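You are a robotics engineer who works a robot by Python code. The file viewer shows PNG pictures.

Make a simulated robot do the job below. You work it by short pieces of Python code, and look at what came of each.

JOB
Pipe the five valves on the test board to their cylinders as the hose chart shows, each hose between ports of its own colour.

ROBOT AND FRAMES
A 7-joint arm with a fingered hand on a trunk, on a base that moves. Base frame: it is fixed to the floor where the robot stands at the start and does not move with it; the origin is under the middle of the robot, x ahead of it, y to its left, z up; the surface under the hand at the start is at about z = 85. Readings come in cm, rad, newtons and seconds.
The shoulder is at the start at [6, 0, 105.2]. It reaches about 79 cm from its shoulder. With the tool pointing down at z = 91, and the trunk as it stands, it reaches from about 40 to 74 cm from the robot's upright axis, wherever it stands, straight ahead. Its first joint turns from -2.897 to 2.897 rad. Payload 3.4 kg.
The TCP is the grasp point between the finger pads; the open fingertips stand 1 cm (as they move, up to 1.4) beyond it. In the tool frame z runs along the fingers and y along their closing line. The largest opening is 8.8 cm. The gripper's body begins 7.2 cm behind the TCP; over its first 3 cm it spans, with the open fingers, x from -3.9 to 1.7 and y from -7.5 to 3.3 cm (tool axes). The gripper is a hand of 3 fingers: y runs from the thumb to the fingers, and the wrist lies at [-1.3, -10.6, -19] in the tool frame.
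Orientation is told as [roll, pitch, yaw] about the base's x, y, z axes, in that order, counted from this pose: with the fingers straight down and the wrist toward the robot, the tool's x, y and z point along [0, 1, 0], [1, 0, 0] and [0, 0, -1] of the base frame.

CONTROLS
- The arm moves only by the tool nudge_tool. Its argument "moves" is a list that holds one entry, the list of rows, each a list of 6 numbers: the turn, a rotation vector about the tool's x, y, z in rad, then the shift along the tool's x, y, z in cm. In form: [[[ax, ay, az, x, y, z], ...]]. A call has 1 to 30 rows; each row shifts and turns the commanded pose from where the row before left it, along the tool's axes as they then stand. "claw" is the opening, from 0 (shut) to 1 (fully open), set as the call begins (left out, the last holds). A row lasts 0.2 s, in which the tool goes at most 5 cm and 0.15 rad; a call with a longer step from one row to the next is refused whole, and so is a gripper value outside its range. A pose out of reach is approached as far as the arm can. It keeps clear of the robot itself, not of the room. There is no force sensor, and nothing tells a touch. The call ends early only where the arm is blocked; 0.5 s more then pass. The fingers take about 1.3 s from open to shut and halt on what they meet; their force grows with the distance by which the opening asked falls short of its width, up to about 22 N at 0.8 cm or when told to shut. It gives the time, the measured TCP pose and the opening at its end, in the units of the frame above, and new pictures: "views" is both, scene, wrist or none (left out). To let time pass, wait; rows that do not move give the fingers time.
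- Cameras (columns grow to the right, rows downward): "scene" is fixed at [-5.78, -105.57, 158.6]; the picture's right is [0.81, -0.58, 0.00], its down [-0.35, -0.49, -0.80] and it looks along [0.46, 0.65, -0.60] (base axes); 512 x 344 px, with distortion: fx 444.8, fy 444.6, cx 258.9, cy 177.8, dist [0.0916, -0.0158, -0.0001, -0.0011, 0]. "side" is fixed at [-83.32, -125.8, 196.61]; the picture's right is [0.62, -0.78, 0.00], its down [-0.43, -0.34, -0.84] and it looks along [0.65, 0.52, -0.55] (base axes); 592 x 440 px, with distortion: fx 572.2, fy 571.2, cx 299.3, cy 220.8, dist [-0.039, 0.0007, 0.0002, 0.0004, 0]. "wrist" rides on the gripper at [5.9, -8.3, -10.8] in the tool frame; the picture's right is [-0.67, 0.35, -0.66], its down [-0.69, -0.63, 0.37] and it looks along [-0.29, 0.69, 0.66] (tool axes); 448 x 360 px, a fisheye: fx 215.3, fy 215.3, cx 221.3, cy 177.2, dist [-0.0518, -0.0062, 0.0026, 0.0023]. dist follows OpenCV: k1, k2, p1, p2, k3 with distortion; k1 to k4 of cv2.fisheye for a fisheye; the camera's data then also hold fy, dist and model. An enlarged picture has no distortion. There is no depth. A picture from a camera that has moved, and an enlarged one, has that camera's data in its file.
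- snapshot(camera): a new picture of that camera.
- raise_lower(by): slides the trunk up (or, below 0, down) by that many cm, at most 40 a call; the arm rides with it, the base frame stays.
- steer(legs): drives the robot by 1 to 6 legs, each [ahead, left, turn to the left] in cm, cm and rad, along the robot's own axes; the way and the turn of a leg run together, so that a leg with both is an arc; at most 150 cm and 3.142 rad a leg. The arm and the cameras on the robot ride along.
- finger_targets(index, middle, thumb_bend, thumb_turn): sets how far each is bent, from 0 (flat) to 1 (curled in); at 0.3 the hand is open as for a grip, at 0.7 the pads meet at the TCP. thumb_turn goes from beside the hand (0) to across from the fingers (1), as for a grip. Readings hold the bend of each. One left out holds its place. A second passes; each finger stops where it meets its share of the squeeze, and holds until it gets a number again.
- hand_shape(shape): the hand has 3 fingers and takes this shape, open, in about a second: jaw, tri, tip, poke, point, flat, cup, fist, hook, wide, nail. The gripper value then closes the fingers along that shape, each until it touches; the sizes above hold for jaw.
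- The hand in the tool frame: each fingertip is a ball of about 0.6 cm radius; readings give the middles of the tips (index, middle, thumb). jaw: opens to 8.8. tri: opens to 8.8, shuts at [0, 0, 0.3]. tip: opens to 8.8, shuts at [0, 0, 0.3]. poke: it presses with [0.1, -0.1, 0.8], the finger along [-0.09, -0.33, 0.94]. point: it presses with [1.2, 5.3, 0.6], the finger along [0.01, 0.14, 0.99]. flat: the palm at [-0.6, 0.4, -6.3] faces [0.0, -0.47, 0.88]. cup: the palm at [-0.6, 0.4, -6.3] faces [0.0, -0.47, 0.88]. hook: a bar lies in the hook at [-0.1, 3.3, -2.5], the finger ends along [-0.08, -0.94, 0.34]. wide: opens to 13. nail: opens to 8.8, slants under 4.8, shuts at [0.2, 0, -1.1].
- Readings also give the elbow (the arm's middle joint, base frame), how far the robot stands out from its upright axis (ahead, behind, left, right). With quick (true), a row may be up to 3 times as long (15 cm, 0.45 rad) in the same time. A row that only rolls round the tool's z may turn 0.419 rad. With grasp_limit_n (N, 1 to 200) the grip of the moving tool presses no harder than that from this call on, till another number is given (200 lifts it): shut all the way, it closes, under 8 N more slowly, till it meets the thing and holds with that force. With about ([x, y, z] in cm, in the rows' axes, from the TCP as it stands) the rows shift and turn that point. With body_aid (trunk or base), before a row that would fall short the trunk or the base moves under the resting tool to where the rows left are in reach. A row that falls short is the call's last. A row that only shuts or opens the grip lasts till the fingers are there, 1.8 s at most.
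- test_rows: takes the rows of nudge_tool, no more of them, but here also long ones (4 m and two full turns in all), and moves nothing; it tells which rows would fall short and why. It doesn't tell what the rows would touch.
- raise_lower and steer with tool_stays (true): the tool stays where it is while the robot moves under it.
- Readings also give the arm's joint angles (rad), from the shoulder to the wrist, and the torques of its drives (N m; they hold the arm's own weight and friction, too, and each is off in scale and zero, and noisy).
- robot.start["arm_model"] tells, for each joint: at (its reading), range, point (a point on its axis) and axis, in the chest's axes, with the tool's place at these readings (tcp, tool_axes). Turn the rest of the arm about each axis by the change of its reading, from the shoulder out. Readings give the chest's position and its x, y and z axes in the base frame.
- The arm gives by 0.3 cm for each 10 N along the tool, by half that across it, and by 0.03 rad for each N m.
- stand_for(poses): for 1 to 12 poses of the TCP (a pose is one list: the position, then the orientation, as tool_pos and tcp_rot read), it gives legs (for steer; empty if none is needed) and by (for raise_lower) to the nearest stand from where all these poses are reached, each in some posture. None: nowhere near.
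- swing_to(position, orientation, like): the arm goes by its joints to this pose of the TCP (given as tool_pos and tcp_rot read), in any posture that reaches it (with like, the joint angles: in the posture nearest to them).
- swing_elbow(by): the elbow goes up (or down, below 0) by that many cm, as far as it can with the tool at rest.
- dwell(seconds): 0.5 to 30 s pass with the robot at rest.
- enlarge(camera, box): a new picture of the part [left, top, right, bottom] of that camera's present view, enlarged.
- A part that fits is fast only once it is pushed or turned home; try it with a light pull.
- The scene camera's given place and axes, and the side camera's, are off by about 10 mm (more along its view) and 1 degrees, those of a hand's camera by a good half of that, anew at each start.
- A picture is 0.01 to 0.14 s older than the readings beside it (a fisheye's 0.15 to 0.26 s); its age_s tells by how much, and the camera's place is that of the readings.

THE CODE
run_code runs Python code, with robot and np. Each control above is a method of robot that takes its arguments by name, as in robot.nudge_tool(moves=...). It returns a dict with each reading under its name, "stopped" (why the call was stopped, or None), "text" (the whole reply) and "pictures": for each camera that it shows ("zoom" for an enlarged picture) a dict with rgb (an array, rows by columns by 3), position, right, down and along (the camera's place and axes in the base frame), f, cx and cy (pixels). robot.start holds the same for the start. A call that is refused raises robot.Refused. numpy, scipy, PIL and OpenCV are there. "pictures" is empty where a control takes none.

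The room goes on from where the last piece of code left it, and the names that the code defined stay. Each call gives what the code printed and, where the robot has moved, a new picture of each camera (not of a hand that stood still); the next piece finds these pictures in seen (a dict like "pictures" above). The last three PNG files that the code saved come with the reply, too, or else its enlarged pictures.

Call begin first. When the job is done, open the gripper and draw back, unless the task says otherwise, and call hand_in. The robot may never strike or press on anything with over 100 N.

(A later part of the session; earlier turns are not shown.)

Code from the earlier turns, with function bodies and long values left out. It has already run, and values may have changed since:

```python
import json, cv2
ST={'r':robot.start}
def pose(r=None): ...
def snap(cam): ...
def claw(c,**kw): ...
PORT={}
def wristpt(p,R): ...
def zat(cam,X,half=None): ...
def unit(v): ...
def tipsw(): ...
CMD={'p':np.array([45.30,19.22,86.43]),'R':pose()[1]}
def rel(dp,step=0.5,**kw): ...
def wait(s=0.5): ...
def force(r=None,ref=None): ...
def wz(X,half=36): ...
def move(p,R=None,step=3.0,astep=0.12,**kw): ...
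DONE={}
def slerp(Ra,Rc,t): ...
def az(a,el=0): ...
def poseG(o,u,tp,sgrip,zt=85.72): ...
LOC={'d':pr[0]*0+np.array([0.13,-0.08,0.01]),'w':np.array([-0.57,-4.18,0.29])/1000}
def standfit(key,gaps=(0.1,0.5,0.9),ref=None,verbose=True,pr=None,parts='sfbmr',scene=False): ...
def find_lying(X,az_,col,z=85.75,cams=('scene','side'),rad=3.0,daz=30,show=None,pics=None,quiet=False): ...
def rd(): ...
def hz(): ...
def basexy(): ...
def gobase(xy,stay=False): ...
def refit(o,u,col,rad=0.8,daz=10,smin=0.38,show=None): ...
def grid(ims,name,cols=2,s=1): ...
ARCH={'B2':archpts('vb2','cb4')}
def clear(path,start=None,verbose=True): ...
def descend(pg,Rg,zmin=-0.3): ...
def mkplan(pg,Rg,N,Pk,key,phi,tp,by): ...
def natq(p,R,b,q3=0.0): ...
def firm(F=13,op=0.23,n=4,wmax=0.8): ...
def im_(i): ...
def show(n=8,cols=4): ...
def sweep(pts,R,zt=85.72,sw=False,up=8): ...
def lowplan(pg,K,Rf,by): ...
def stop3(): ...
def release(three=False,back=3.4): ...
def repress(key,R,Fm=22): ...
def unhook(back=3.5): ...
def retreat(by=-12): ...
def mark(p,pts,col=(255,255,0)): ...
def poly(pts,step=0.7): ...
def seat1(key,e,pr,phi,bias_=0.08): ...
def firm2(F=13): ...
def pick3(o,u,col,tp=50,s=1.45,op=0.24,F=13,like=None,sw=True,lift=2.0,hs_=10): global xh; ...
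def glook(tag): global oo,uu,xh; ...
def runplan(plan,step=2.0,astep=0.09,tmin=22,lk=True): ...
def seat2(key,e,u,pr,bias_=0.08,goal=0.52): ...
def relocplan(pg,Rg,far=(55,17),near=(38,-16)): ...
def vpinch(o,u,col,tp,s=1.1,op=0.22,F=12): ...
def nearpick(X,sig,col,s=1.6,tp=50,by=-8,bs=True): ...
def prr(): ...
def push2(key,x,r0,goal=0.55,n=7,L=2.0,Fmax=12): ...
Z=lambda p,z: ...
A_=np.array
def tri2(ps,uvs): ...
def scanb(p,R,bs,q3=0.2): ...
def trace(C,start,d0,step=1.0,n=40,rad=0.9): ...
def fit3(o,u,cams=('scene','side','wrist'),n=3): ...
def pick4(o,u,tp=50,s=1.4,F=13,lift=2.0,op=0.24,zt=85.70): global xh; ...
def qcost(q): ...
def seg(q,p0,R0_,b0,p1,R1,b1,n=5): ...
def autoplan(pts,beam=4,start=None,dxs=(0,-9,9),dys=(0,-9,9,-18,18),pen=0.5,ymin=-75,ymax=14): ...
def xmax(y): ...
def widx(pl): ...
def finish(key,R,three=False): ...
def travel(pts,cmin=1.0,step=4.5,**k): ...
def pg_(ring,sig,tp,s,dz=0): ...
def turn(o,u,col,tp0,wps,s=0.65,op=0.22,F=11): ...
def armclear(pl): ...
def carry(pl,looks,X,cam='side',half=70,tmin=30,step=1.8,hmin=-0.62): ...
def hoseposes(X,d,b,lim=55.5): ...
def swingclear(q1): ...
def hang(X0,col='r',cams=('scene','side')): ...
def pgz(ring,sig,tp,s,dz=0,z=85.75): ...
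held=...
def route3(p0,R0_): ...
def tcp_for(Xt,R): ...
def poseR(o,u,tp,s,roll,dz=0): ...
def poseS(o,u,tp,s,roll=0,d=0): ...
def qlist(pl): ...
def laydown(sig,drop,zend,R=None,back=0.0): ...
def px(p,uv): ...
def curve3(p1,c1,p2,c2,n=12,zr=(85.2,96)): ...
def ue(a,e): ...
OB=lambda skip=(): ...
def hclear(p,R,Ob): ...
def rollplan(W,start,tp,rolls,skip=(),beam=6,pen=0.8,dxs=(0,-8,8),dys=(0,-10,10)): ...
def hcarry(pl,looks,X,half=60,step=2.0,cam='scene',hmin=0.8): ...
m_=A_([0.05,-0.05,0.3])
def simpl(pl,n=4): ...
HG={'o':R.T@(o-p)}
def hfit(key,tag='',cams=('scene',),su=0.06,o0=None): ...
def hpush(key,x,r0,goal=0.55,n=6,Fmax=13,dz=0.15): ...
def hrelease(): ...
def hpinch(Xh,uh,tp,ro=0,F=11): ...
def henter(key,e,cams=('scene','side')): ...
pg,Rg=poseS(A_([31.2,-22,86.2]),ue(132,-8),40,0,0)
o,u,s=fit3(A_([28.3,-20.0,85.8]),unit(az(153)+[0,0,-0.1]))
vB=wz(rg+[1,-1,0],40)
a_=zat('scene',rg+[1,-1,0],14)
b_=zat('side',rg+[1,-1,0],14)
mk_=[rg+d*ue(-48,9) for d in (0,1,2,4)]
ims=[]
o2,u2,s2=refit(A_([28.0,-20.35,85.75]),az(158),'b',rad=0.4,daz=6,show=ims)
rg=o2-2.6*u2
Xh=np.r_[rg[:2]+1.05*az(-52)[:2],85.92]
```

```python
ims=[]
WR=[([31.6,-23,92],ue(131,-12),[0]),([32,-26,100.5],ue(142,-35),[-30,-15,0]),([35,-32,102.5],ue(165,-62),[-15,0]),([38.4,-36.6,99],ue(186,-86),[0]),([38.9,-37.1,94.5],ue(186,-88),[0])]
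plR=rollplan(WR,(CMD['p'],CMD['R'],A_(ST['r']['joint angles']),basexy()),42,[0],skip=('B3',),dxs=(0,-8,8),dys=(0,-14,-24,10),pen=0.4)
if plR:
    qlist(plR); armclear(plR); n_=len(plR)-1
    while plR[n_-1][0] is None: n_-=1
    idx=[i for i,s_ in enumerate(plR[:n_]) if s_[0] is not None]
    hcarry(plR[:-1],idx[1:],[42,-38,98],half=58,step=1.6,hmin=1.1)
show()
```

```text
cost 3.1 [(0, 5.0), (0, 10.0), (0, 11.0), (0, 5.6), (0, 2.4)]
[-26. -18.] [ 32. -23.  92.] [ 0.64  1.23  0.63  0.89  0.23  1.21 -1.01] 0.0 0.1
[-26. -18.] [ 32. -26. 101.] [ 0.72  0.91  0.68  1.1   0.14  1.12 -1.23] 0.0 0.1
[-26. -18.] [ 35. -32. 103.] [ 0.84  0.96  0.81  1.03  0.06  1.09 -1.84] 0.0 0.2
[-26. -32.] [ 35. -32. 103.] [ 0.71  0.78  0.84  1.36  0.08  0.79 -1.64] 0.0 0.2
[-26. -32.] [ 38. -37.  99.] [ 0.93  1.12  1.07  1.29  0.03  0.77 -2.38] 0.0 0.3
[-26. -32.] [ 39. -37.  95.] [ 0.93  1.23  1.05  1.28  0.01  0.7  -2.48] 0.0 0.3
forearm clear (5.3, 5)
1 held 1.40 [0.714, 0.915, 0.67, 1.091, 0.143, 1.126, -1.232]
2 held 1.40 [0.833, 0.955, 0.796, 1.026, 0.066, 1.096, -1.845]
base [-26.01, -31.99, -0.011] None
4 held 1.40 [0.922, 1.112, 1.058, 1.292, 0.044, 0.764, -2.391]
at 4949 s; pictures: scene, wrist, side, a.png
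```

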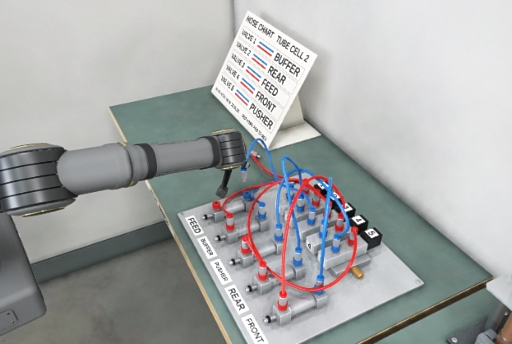

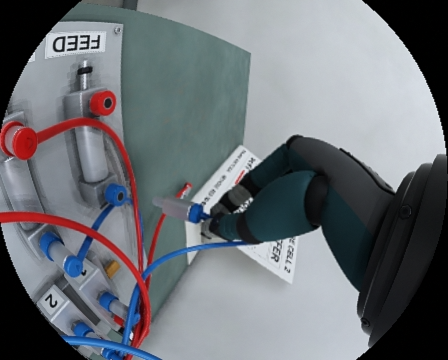

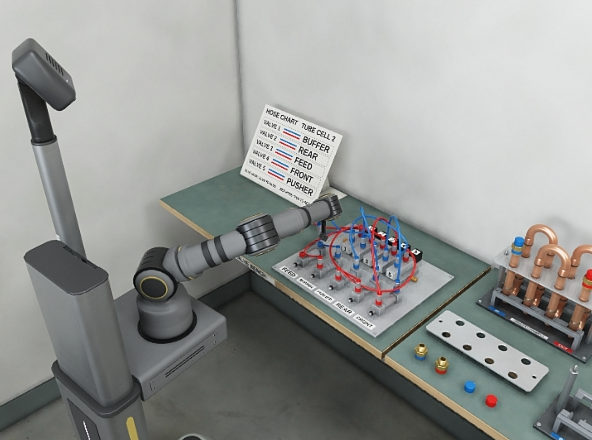

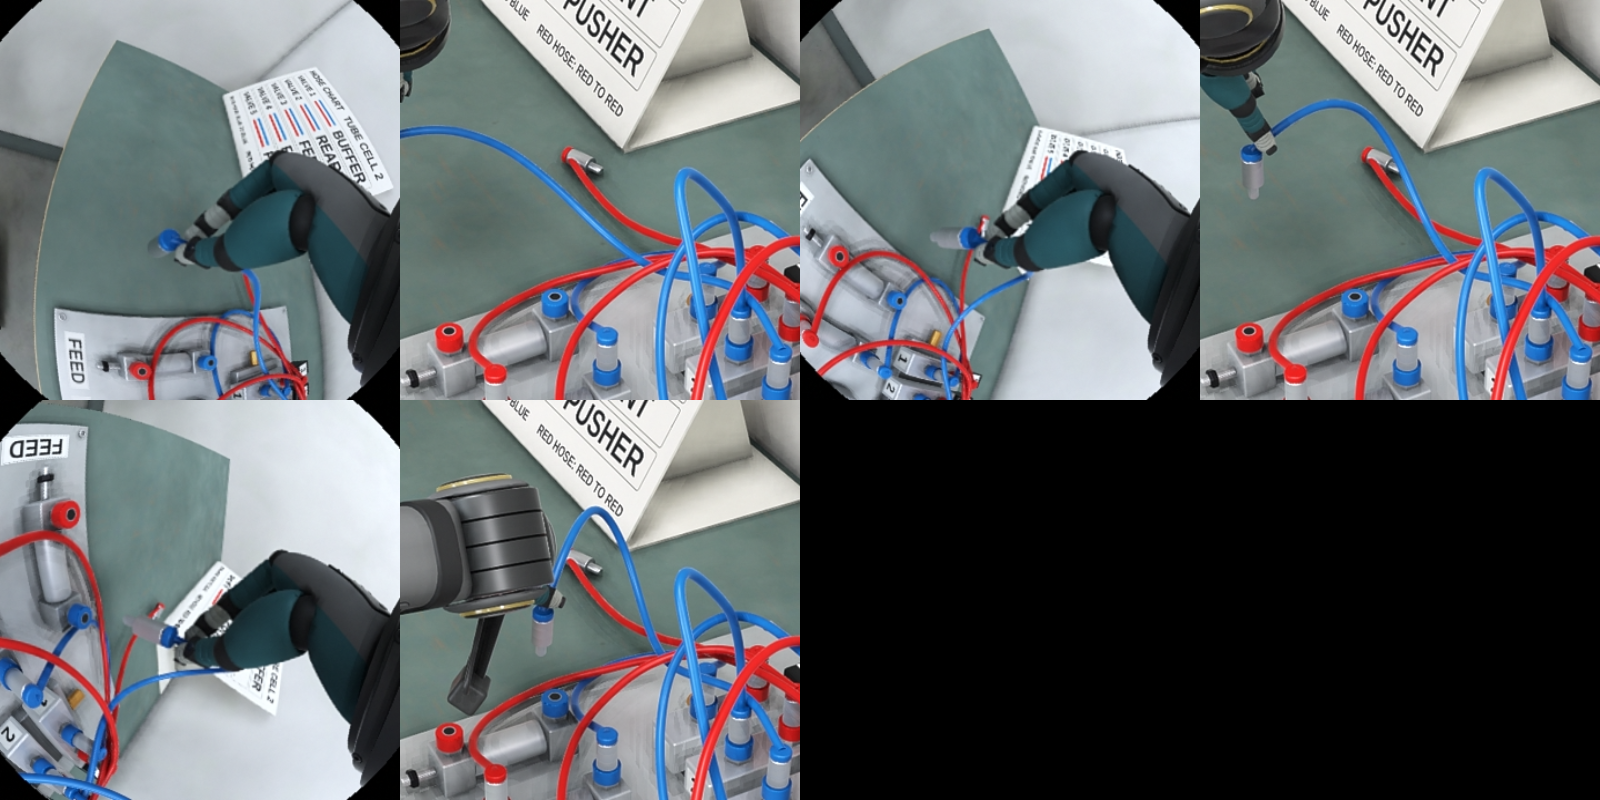

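```python
ims=[]
rel([0.4,-0.3,-2.2],step=0.8); wait(1.0)
p,R=pose(); HG['o']=R.T@(R@m_+A_([-0.2,0,-3.5]))
e,u,pr=hfit('cb1','a',cams=('scene',)); print(ST['r']['joint angles']); ims.append(hz()['rgb']); show()
```

```text
a wrist [-0.3   0.04  1.5 ] sc 0.61 both [-0.25  0.07  1.41] axis [-0.03  0.   -1.  ] sc 0.43 n 2 [2] pinch-ring [0.27 0.19 1.13] held 1.40
[0.904, 1.168, 1.04, 1.262, 0.03, 0.752, -2.423]
at 4953 s; pictures: scene, wrist, side, a.png
```

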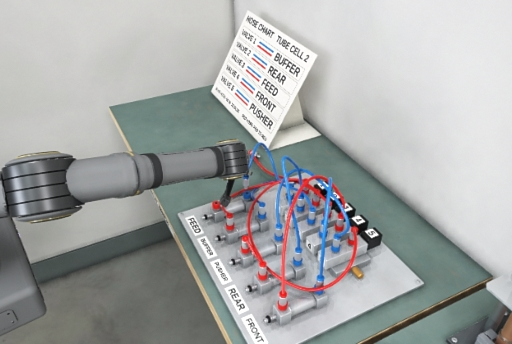

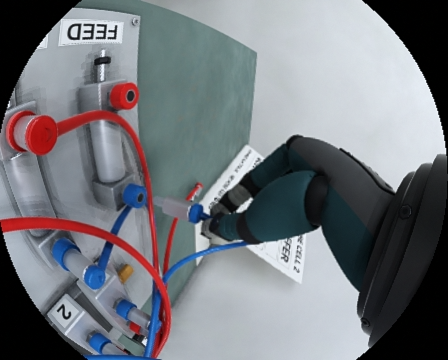

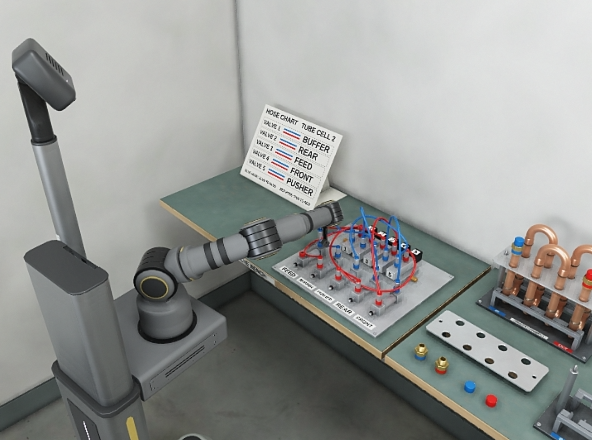

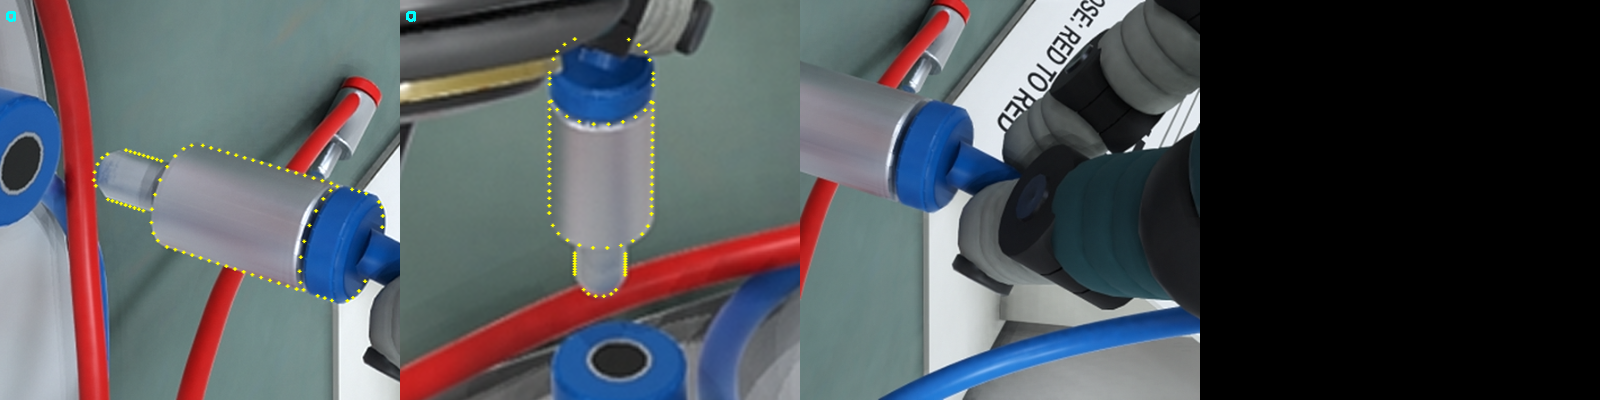

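```python
ims=[]
x,r0=henter('cb1',e,cams=('scene',))
if np.abs(x[3:]).max()<0.15 and x[0]<1.12: x,F=hpush('cb1',x,r0,n=7,goal=0.56,Fmax=11,dz=0.15)
show(n=12)
```

```text
b wrist [-0.01 -0.05  0.74] sc 0.62 both [ 0.   -0.04  0.69] axis [-0.01 -0.01 -1.  ] sc 0.43 n 2 [2] pinch-ring [0.32 0.25 1.09] held 1.40
  cb1 gap 1.09 lean(deg) x -1.3 y -1.7 off [ 0.03 -0.04] score 0.61 n 1
-0.1 [ 0.6  0.3 -0.7] 1.4
  cb1 gap 1.02 lean(deg) x -1.4 y -2.0 off [-0.03 -0.  ] score 0.63 n 1
-0.35 [-0.1  0.1  1.4] 1.4
  cb1 gap 1.01 lean(deg) x -2.5 y -0.2 off [-0.04 -0.02] score 0.61 n 1
   F [0.6 0.4 0.8] held 1.40 pinch-ring [0.45 0.35 0.93]
  cb1 gap 1.01 lean(deg) x -2.7 y 0.2 off [-0.04 -0.07] score 0.61 n 1
   F [-0.2  0.1  1.5] held 1.44 pinch-ring [0.78 0.44 0.65]
  cb1 gap 0.96 lean(deg) x -2.7 y -1.6 off [-0.05 -0.05] score 0.63 n 1
   F [0.3 0.1 2.5] held 1.33 pinch-ring [0.8  0.32 0.55]
  cb1 gap 0.98 lean(deg) x 2.0 y -8.0 off [-0.03 -0.11] score 0.58 n 1
   F [ 0.4  1.2 -0.1] held 0.80 pinch-ring [0.61 1.06 0.35]
at 4967 s; pictures: scene, wrist, side, a.png
```

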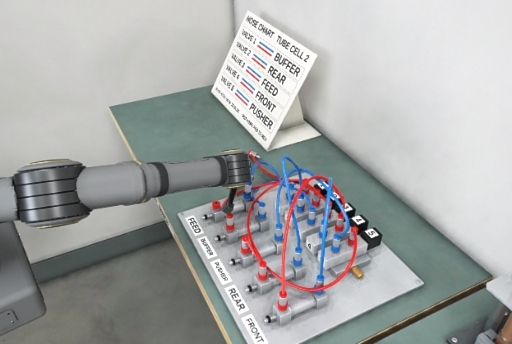

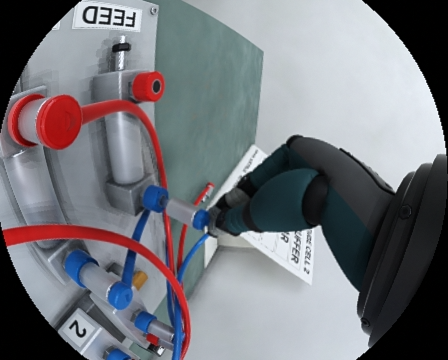

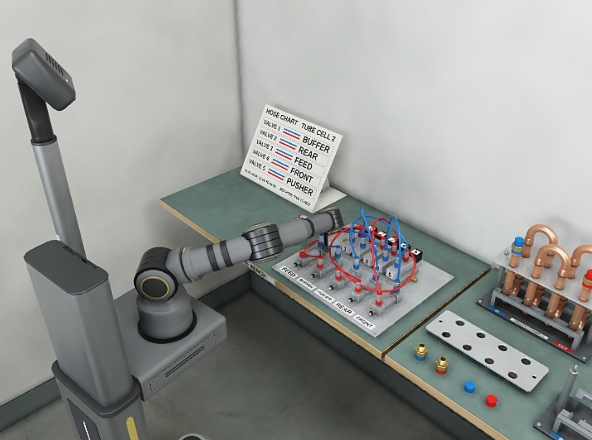

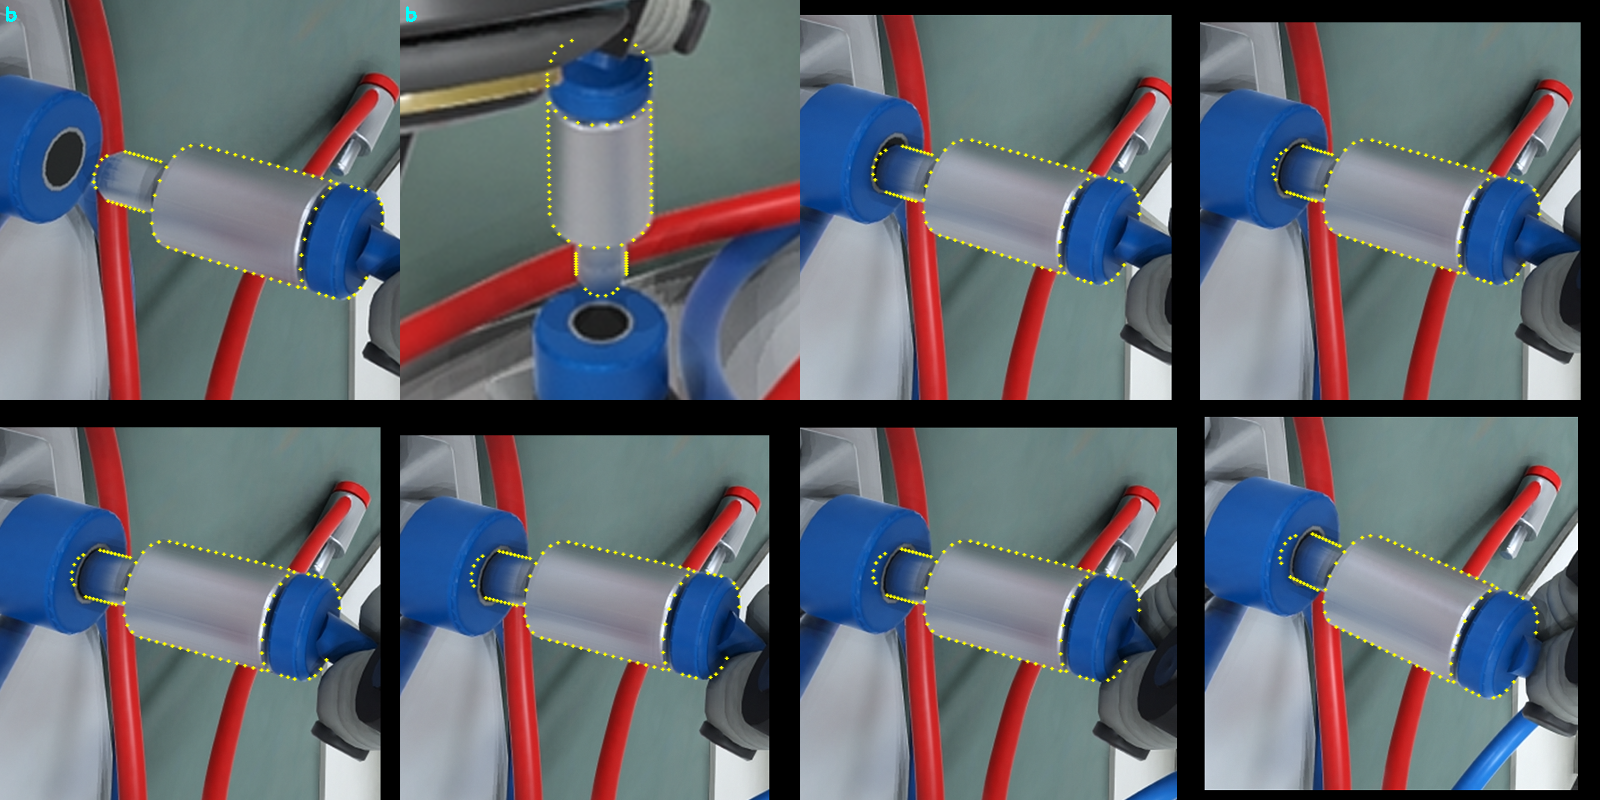

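```python
ims=[]; print(ST['r']['fingertips'],ST['r']['bend'],tipsw().round(2).tolist())
ims.append(hz()['rgb']); ims.append(wz(PORT['cb1']+[0.5,0,3.8],30)); ims.append(zat('scene',PORT['cb1']+[0.5,0,3],14)); ims.append(zat('side',PORT['cb1']+[0.5,0,3],14))
grid([cv2.resize(im_(i),(600,600),interpolation=cv2.INTER_CUBIC) for i in ims],'a.png',2)
```

```text
[[0.22, 0.4, 0.4], [-0.72, -0.23, -4.93], [-0.28, -0.4, 0.35]] [0.68, 1.0, 0.23, 1.0] [[39.33, -36.28, 94.14], [36.36, -37.23, 98.61], [39.73, -37.04, 94.52]]
at 4967 s; pictures: a.png
```

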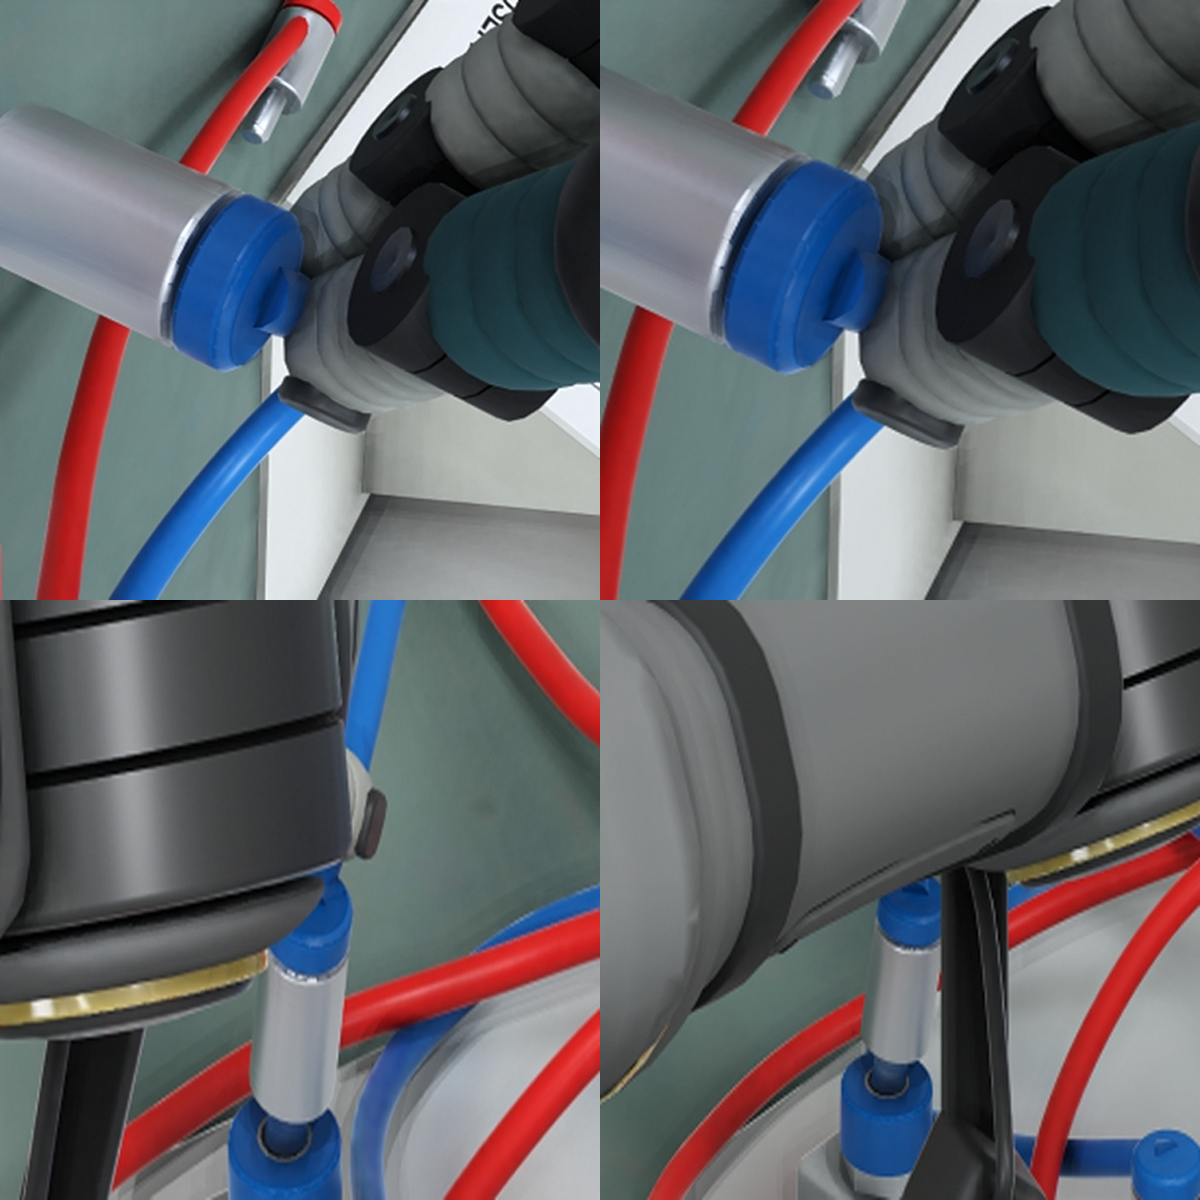

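```python
ims=[]
for k in range(2):
    r=rel([0,0.2,0.03],step=0.07); wait(); F=force(r,r0); x,im=standfit('cb1',[0.98],scene=False); ims.append(im); ims.append(hz()['rgb']); print(F.round(1),held(),x.round(2),tipsw()[[0,2]].round(2).tolist())
show()
```

```text
cb1 gap 0.94 lean(deg) x 1.7 y -6.1 off [-0.02 -0.08] score 0.57 n 1
[-0.1  0.1  0.4] 0.8 [ 0.94  0.03 -0.11 -0.02 -0.08] [[39.21, -36.09, 94.1], [39.61, -36.85, 94.48]]
  cb1 gap 0.97 lean(deg) x 1.7 y -2.6 off [-0.   -0.05] score 0.62 n 1
[-0.2  0.   0.4] 0.8 [ 0.97  0.03 -0.05 -0.   -0.05] [[39.31, -35.86, 94.24], [39.71, -36.62, 94.62]]
at 4969 s; pictures: scene, wrist, side, a.png
```

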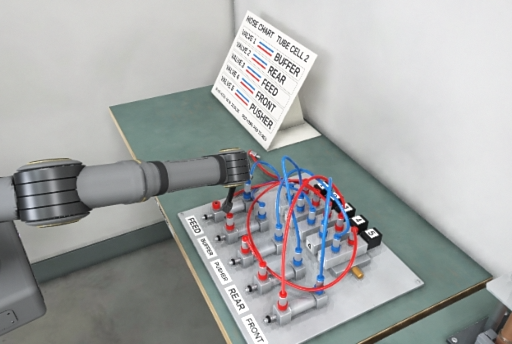

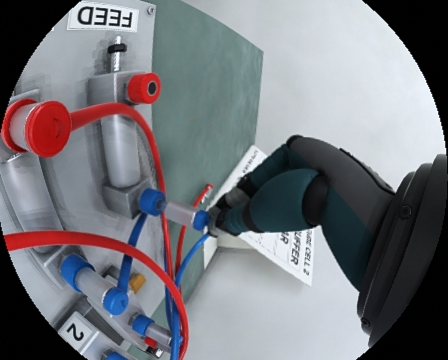

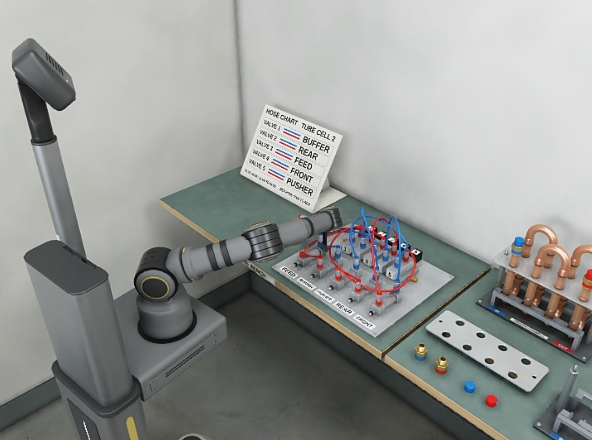

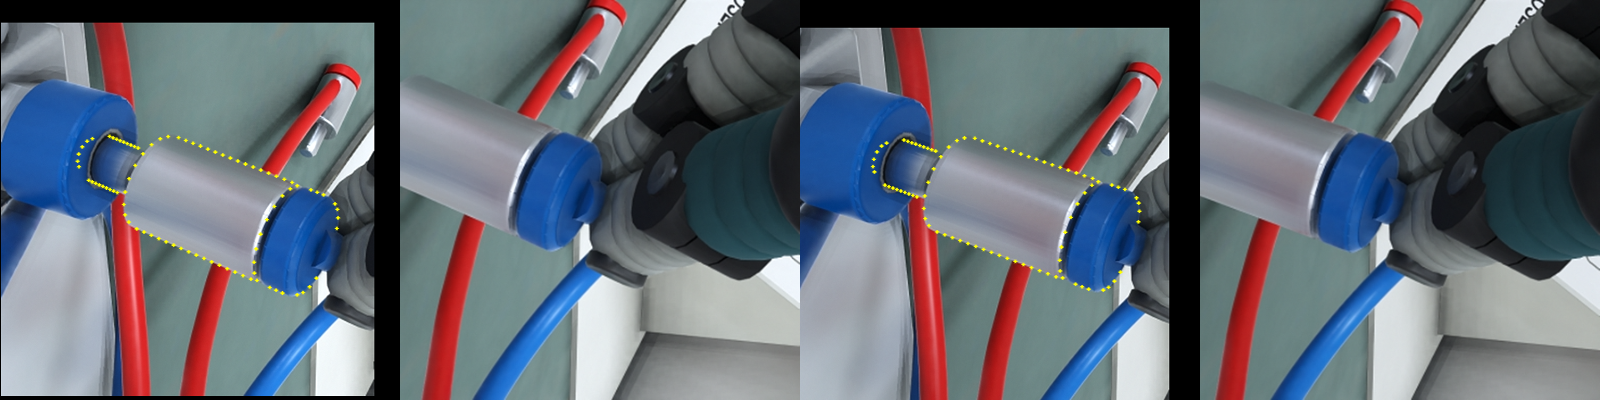

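```python
ims=[]
def hpush(key,x,r0,goal=0.55,n=6,Fmax=13,dz=0.15,hmin=1.05,lmax=0.15,g=0.6):
    for i in range(n):
        c=-np.clip(x[1:3]*3.6*g,-0.14,0.14); r=rel(np.r_[c,-dz],step=0.07); wait(); F=force(r,r0)
        x,im=standfit(key,[x[0]-0.06],scene=False); ims.append(im); p,R=pose()
        top=PORT[key]+[x[3]+3.8*x[1],x[4]+3.8*x[2],x[0]+2.6]; print('   F',F.round(1),'held %.2f'%held(),'tips-ring',(tipsw()[[0,2]]+LOC['d']-top).round(2).tolist())
        if x[0]<goal or held()<hmin or F[2]>Fmax or standfit.s<0.25 or np.abs(x[1:3]).max()>lmax: break
    return x,F
x,F=hpush('cb1',x,r0,n=4,goal=0.56,Fmax=11,dz=0.12,hmin=0,lmax=0.11,g=0.8); ims.append(hz()['rgb']); show()
```

```text
cb1 gap 0.95 lean(deg) x -0.9 y -0.3 off [-0.02 -0.03] score 0.62 n 1
   F [ 0.9  0.5 -0.1] held 0.80 tips-ring [[0.43, 1.36, 0.28], [0.84, 0.59, 0.66]]
  cb1 gap 0.74 lean(deg) x 5.7 y 1.4 off [-0.03 -0.  ] score 0.16 n 1
   F [ 0.9 -0.1 -0.7] held 0.27 tips-ring [[0.15, 0.87, 0.34], [0.48, 0.63, 0.7]]
at 4973 s; pictures: scene, wrist, side, a.png
```

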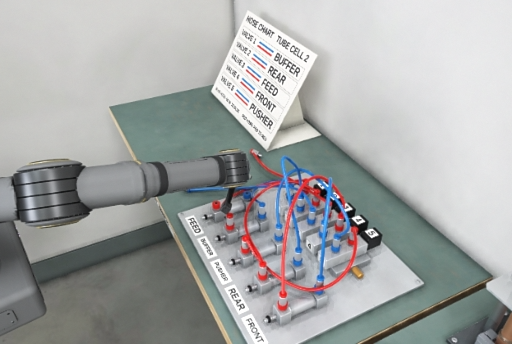

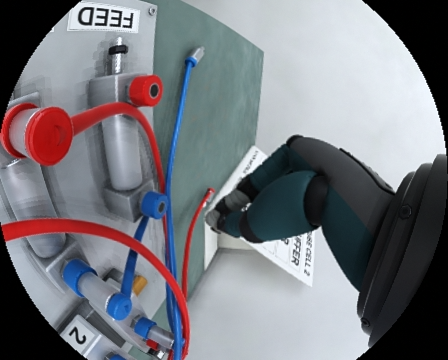

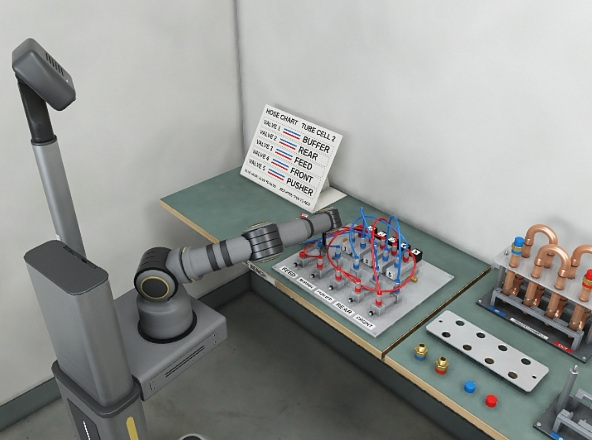

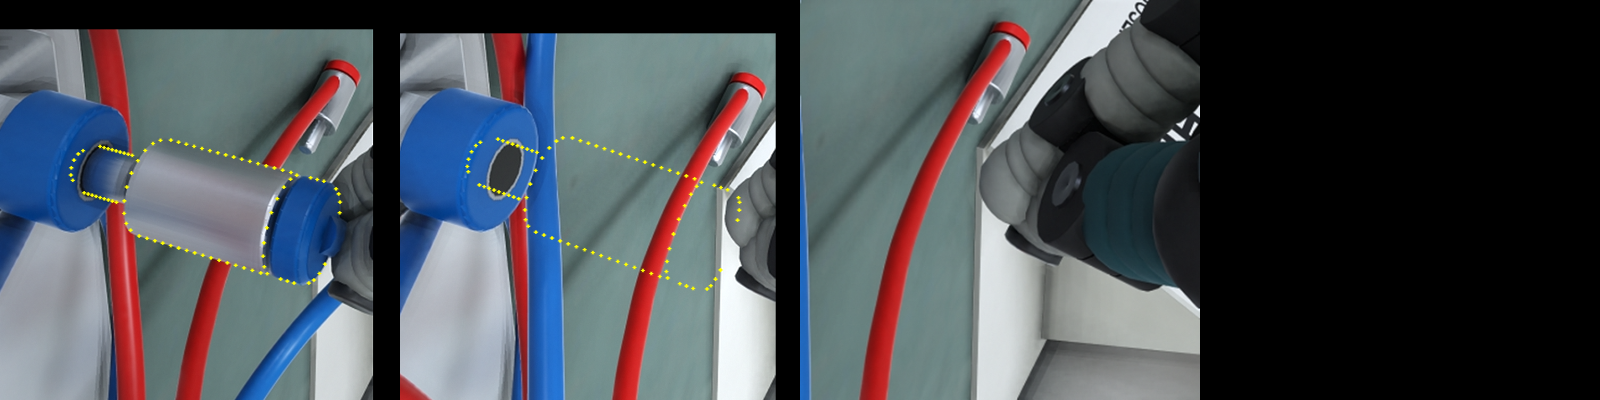

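```python
ims=[]
claw(0.24); rel([-2,2,6],step=2.5); wait()
a_=zat('scene',A_([33,-22,86.]),30); ims.append(a_)
o,u=find_lying(A_([32,-20,85.75]),70,'b',rad=3,daz=60,show=ims); rg=o-2.6*u; print(rg); ims.append(wz(rg,50)); show()
```

```text
plug [ 29.42 -20.57  85.75] az 119.2 scores 5.2 0.42
[ 30.69 -22.84  85.75]
at 4978 s; pictures: scene, wrist, side, a.png
```

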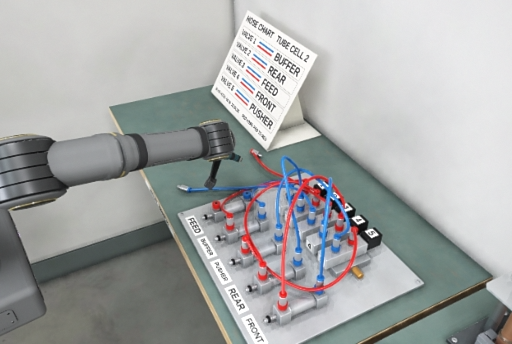

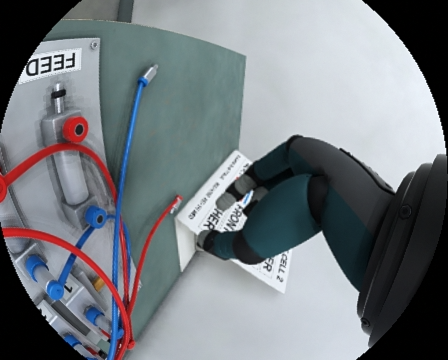

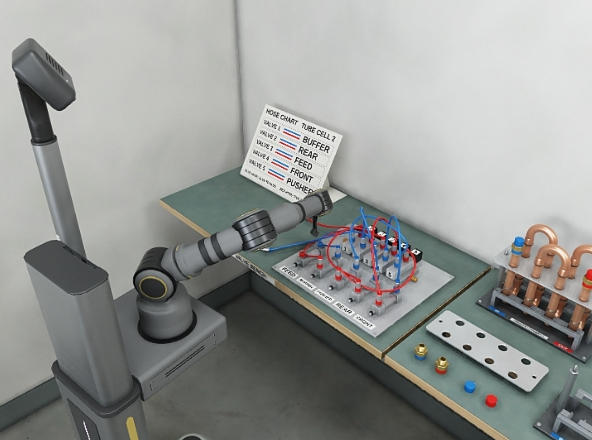

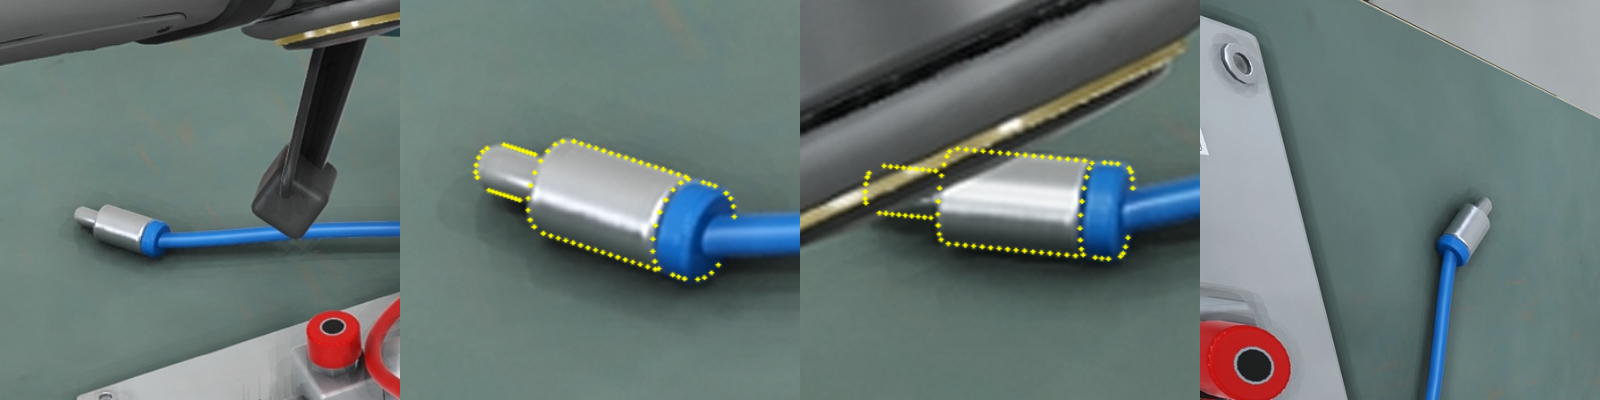

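```python
ims=[]
def plugpts(keys):
    return np.vstack([[PORT[k]+[0.7*np.cos(a),0.7*np.sin(a),z] for a in np.arange(0,6.28,1.05) for z in ((0,1.3,2.7) if k in DONE else (0,))] for k in keys])
ARCH['plugs']=plugpts(PORT); ARCH.pop('B3',None)
pg,Rg=poseG(o,u,45,1.4,85.70); print(wristpt(pg,Rg))
pts=[(A_([32,-27,102.]),slerp(CMD['R'],Rg,0.55)),(pg+[0,0,6],Rg),(pg,Rg)]; clear(pts); pl=autoplan(pts,pen=0.4); qlist(pl); c=armclear(pl)
if c>1.5 and runplan(pl[:-1],step=4,astep=0.14,lk=False):
    wait(); o,u,sc=refit(o,u,'b',rad=0.5,daz=8,show=ims); ims.append(snap('wrist')['rgb']); ims.append(zat('side',A_([28,-38,96.]),45)); ims.append(zat('scene',A_([28,-38,96.]),45))
show()
```

```text
[ 28.03 -39.69  98.39]
clear [(0, 8.6, 'tips', 'R2'), (1, 5.6, 'body', 'plugs'), (2, 0.5, 'body', 'plugs')]
plan cost 0.8 q [ 0.56  1.27  0.67  1.27  0.49  0.78 -0.95] [0, 1, 2]
[-26. -32.] [ 32. -27. 102.] [ 0.74  0.85  0.86  1.4   0.33  0.85 -1.38] 0.0 0.3
[-26. -32.] [ 30. -22.  92.] [ 0.59  1.11  0.69  1.35  0.51  0.81 -0.86] 0.0 0.2
[-26. -32.] [ 30. -22.  86.] [ 0.56  1.27  0.67  1.27  0.49  0.78 -0.95] 0.0 0.1
forearm clear (0.9, 2)
at 4978 s; pictures: none, as the robot has not moved
```

```python
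ims=[]
for sg in (80,60):
    pg,Rg=pg_(rg,sg,50,1.4); print(sg,wristpt(pg,Rg).round(1),round(hclear(pg,Rg,OB()),1))
pg,Rg=poseG(o,u,10,0.9); travel([(A_([32,-27,102.]),slerp(CMD['R'],Rg,0.55))],pen=0.6)
res_=turn(o,u,'b',10,[(rg[:2],92,10,0.9),(rg[:2]+[0,0.1],62,10,0.9)],s=0.9); print(res_); ims.append(snap('wrist')['rgb']); show()
```

```text
80 [ 17.8 -35.2  97.1] 3.1
60 [ 14.3 -30.1  97.1] 4.2
plan cost 0.5 q [ 0.77  0.63  0.88  1.69  0.32  0.48 -1.49] [0]
plan cost 0.3 q [ 0.18  0.96  0.39  1.14  0.24  0.6  -0.66] [(-35.0, -32.0), 1]
base [-35.13, -31.39, -0.011] None
  refit [ 29.3  -20.71] az 119.6 sc 0.67
  touch [(-0.02, -0.6), (-0.1, 0.2)] tips [85.75 86.  ]
  w 1.05 2.0
plan cost 2.6 q [-0.75  1.26 -0.7   1.01  0.3   0.5   0.97] [(-35.1, -49.4), 1, (-35.1, -40.4), 3, 4]
base [-34.81, -49.73, -0.013] None
base [-35.18, -40.63, -0.012] None
  refit [ 32.15 -20.43] az 58.9 sc 0.64
(array([ 32.15, -20.43,  85.75]), array([0.52, 0.86, 0.  ]))
at 5010 s; pictures: scene, wrist, side, a.png
```

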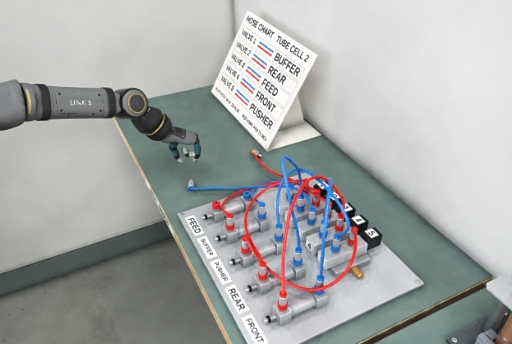

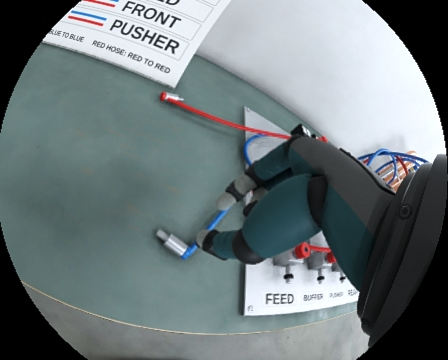

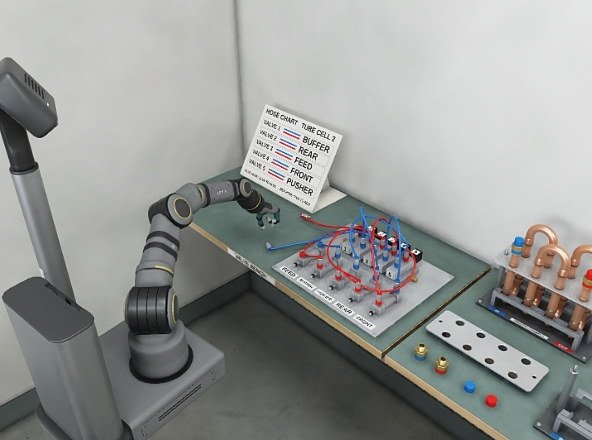

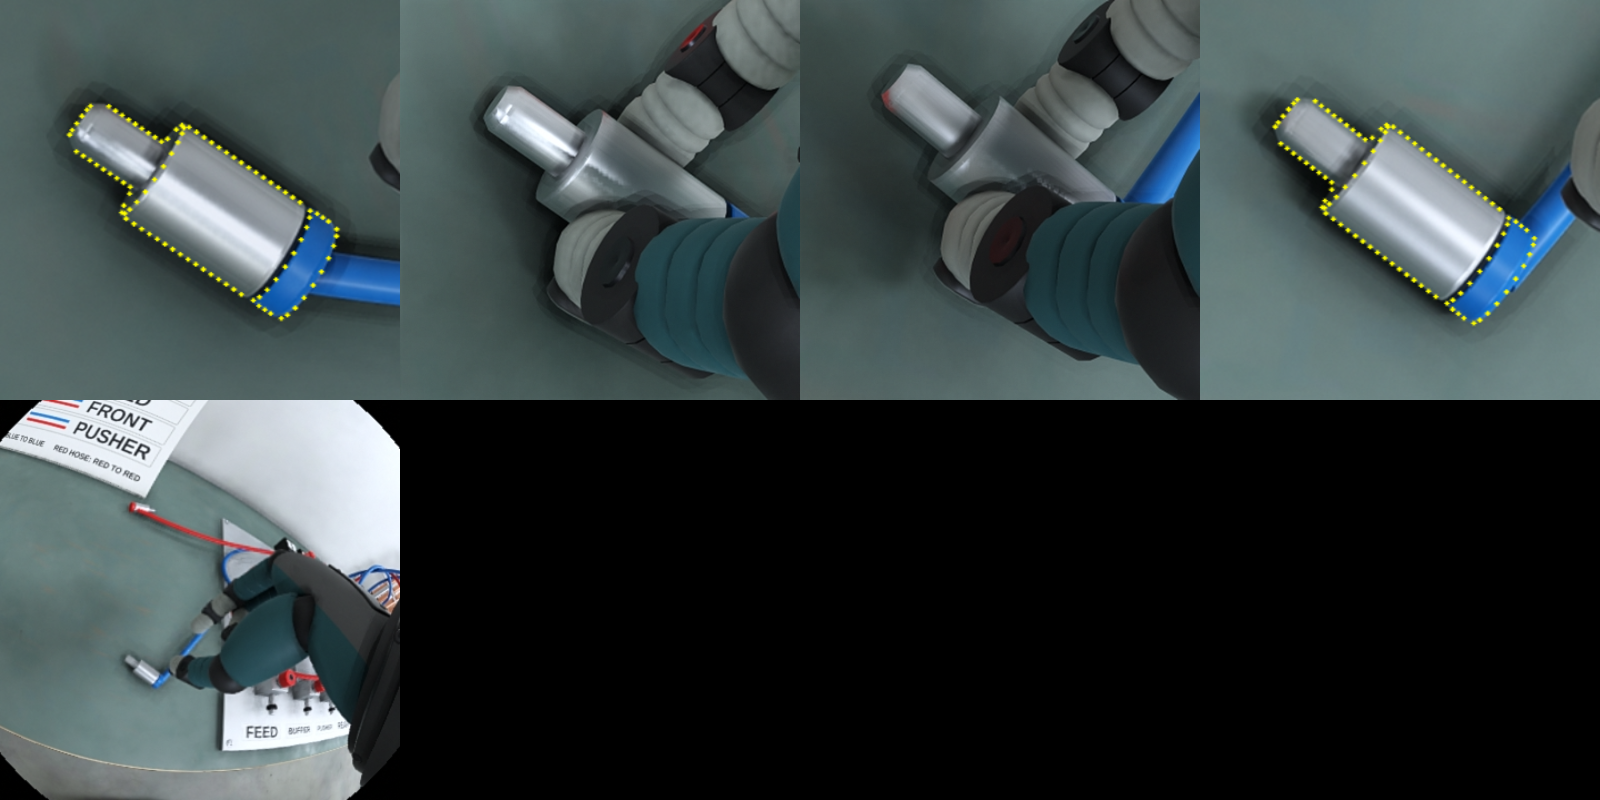

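```python
ims=[]; o,u=res_
pg,Rg=poseG(o,u,50,1.3,85.70); claw(0.24)
scanb(pg,Rg,[(-35,-41),(-30,-30),(-28,-20),(-34,-20)],0.3)
pl=autoplan([(pg+[0,0,6],Rg),(pg,Rg)],pen=0.3); qlist(pl); armclear(pl); clear(pl)
```

```text
(-35, -41) [[-0.05, 1.09, 0.3, 1.47, 0.18, -0.45, 0.68]]
(-30, -30) [[0.24, 0.95, 0.3, 1.81, -0.26, -0.58, 0.95]]
(-28, -20) [[0.51, 0.94, 0.3, 1.85, -0.67, -0.59, 1.14], [0.51, 0.94, 0.3, 1.85, 2.48, 0.59, -2.0]]
(-34, -20) [[0.44, 1.06, 0.3, 1.56, -0.78, -0.45, 1.3], [0.44, 1.06, 0.3, 1.56, 2.37, 0.45, -1.84]]
plan cost 2.5 q [ 0.19  0.88  0.29  1.98 -0.18 -0.69  0.91] [(-26.2, -31.6), 1, 2]
[-26. -32.] [ 31. -21.  94.] [-0.86  0.69 -0.72  1.76  0.19  0.26  0.76] 0.0 1.8
[-26. -32.] [ 31. -22.  92.] [ 0.22  0.68  0.33  2.06 -0.17 -0.57  0.95] 0.0 4.3
[-26. -32.] [ 31. -22.  86.] [ 0.2   0.88  0.29  1.98 -0.18 -0.69  0.91] 0.0 0.0
forearm clear (12.9, 2)
clear [(1, 6.6, 'body', 'plugs'), (2, 4.5, 'body', 'plugs')]
at 5010 s; pictures: scene, wrist, side
```

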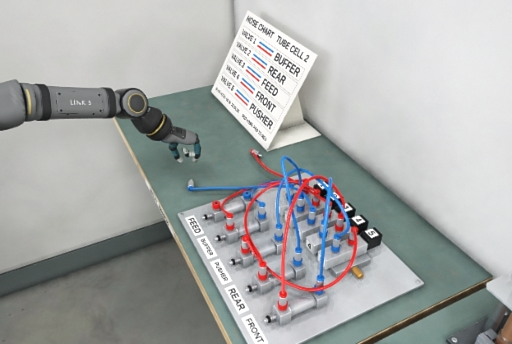

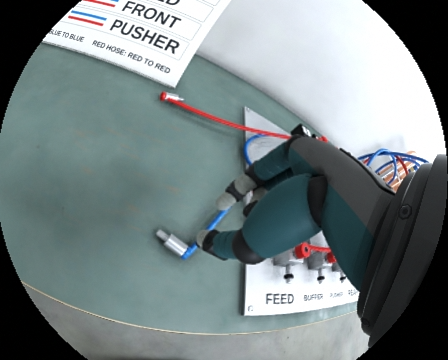

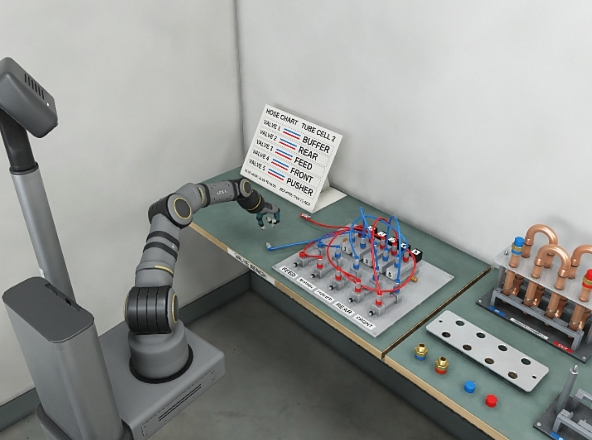

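```python
ims=[]
gobase((-30,-34),True); move(pg+[0,0,6],Rg,step=3,astep=0.1); wait(); print(ST['r']['joint angles'])
o,u,sc=refit(o,u,'b',rad=0.5,daz=8,show=ims)
okp=pick4(o,u,tp=50,s=1.3,F=14,lift=2.0); print(okp,held(),ST['r']['joint angles']); ims.append(snap('wrist')['rgb']); show()
```

```text
base [-30.06, -34.28, -0.011] None
[0.169, 0.773, 0.342, 1.876, -0.059, -0.485, 0.864]
  refit [ 32.1  -20.38] az 58.5 sc 0.44
  touch [(0.06, 0.5), (-0.02, 3.8)] tips [85.72 85.89]
  light 0.46 firm 0.59 [[-0.03, 1.08, 0.42], [-0.04, -1.09, 0.39]]
lift h,s [-0.19  1.61] tau,psi [52. -2.] sc 0.50 w 0.59
True 2.17 [0.155, 0.897, 0.328, 1.831, -0.077, -0.56, 0.845]
at 5027 s; pictures: scene, wrist, side, a.png
```

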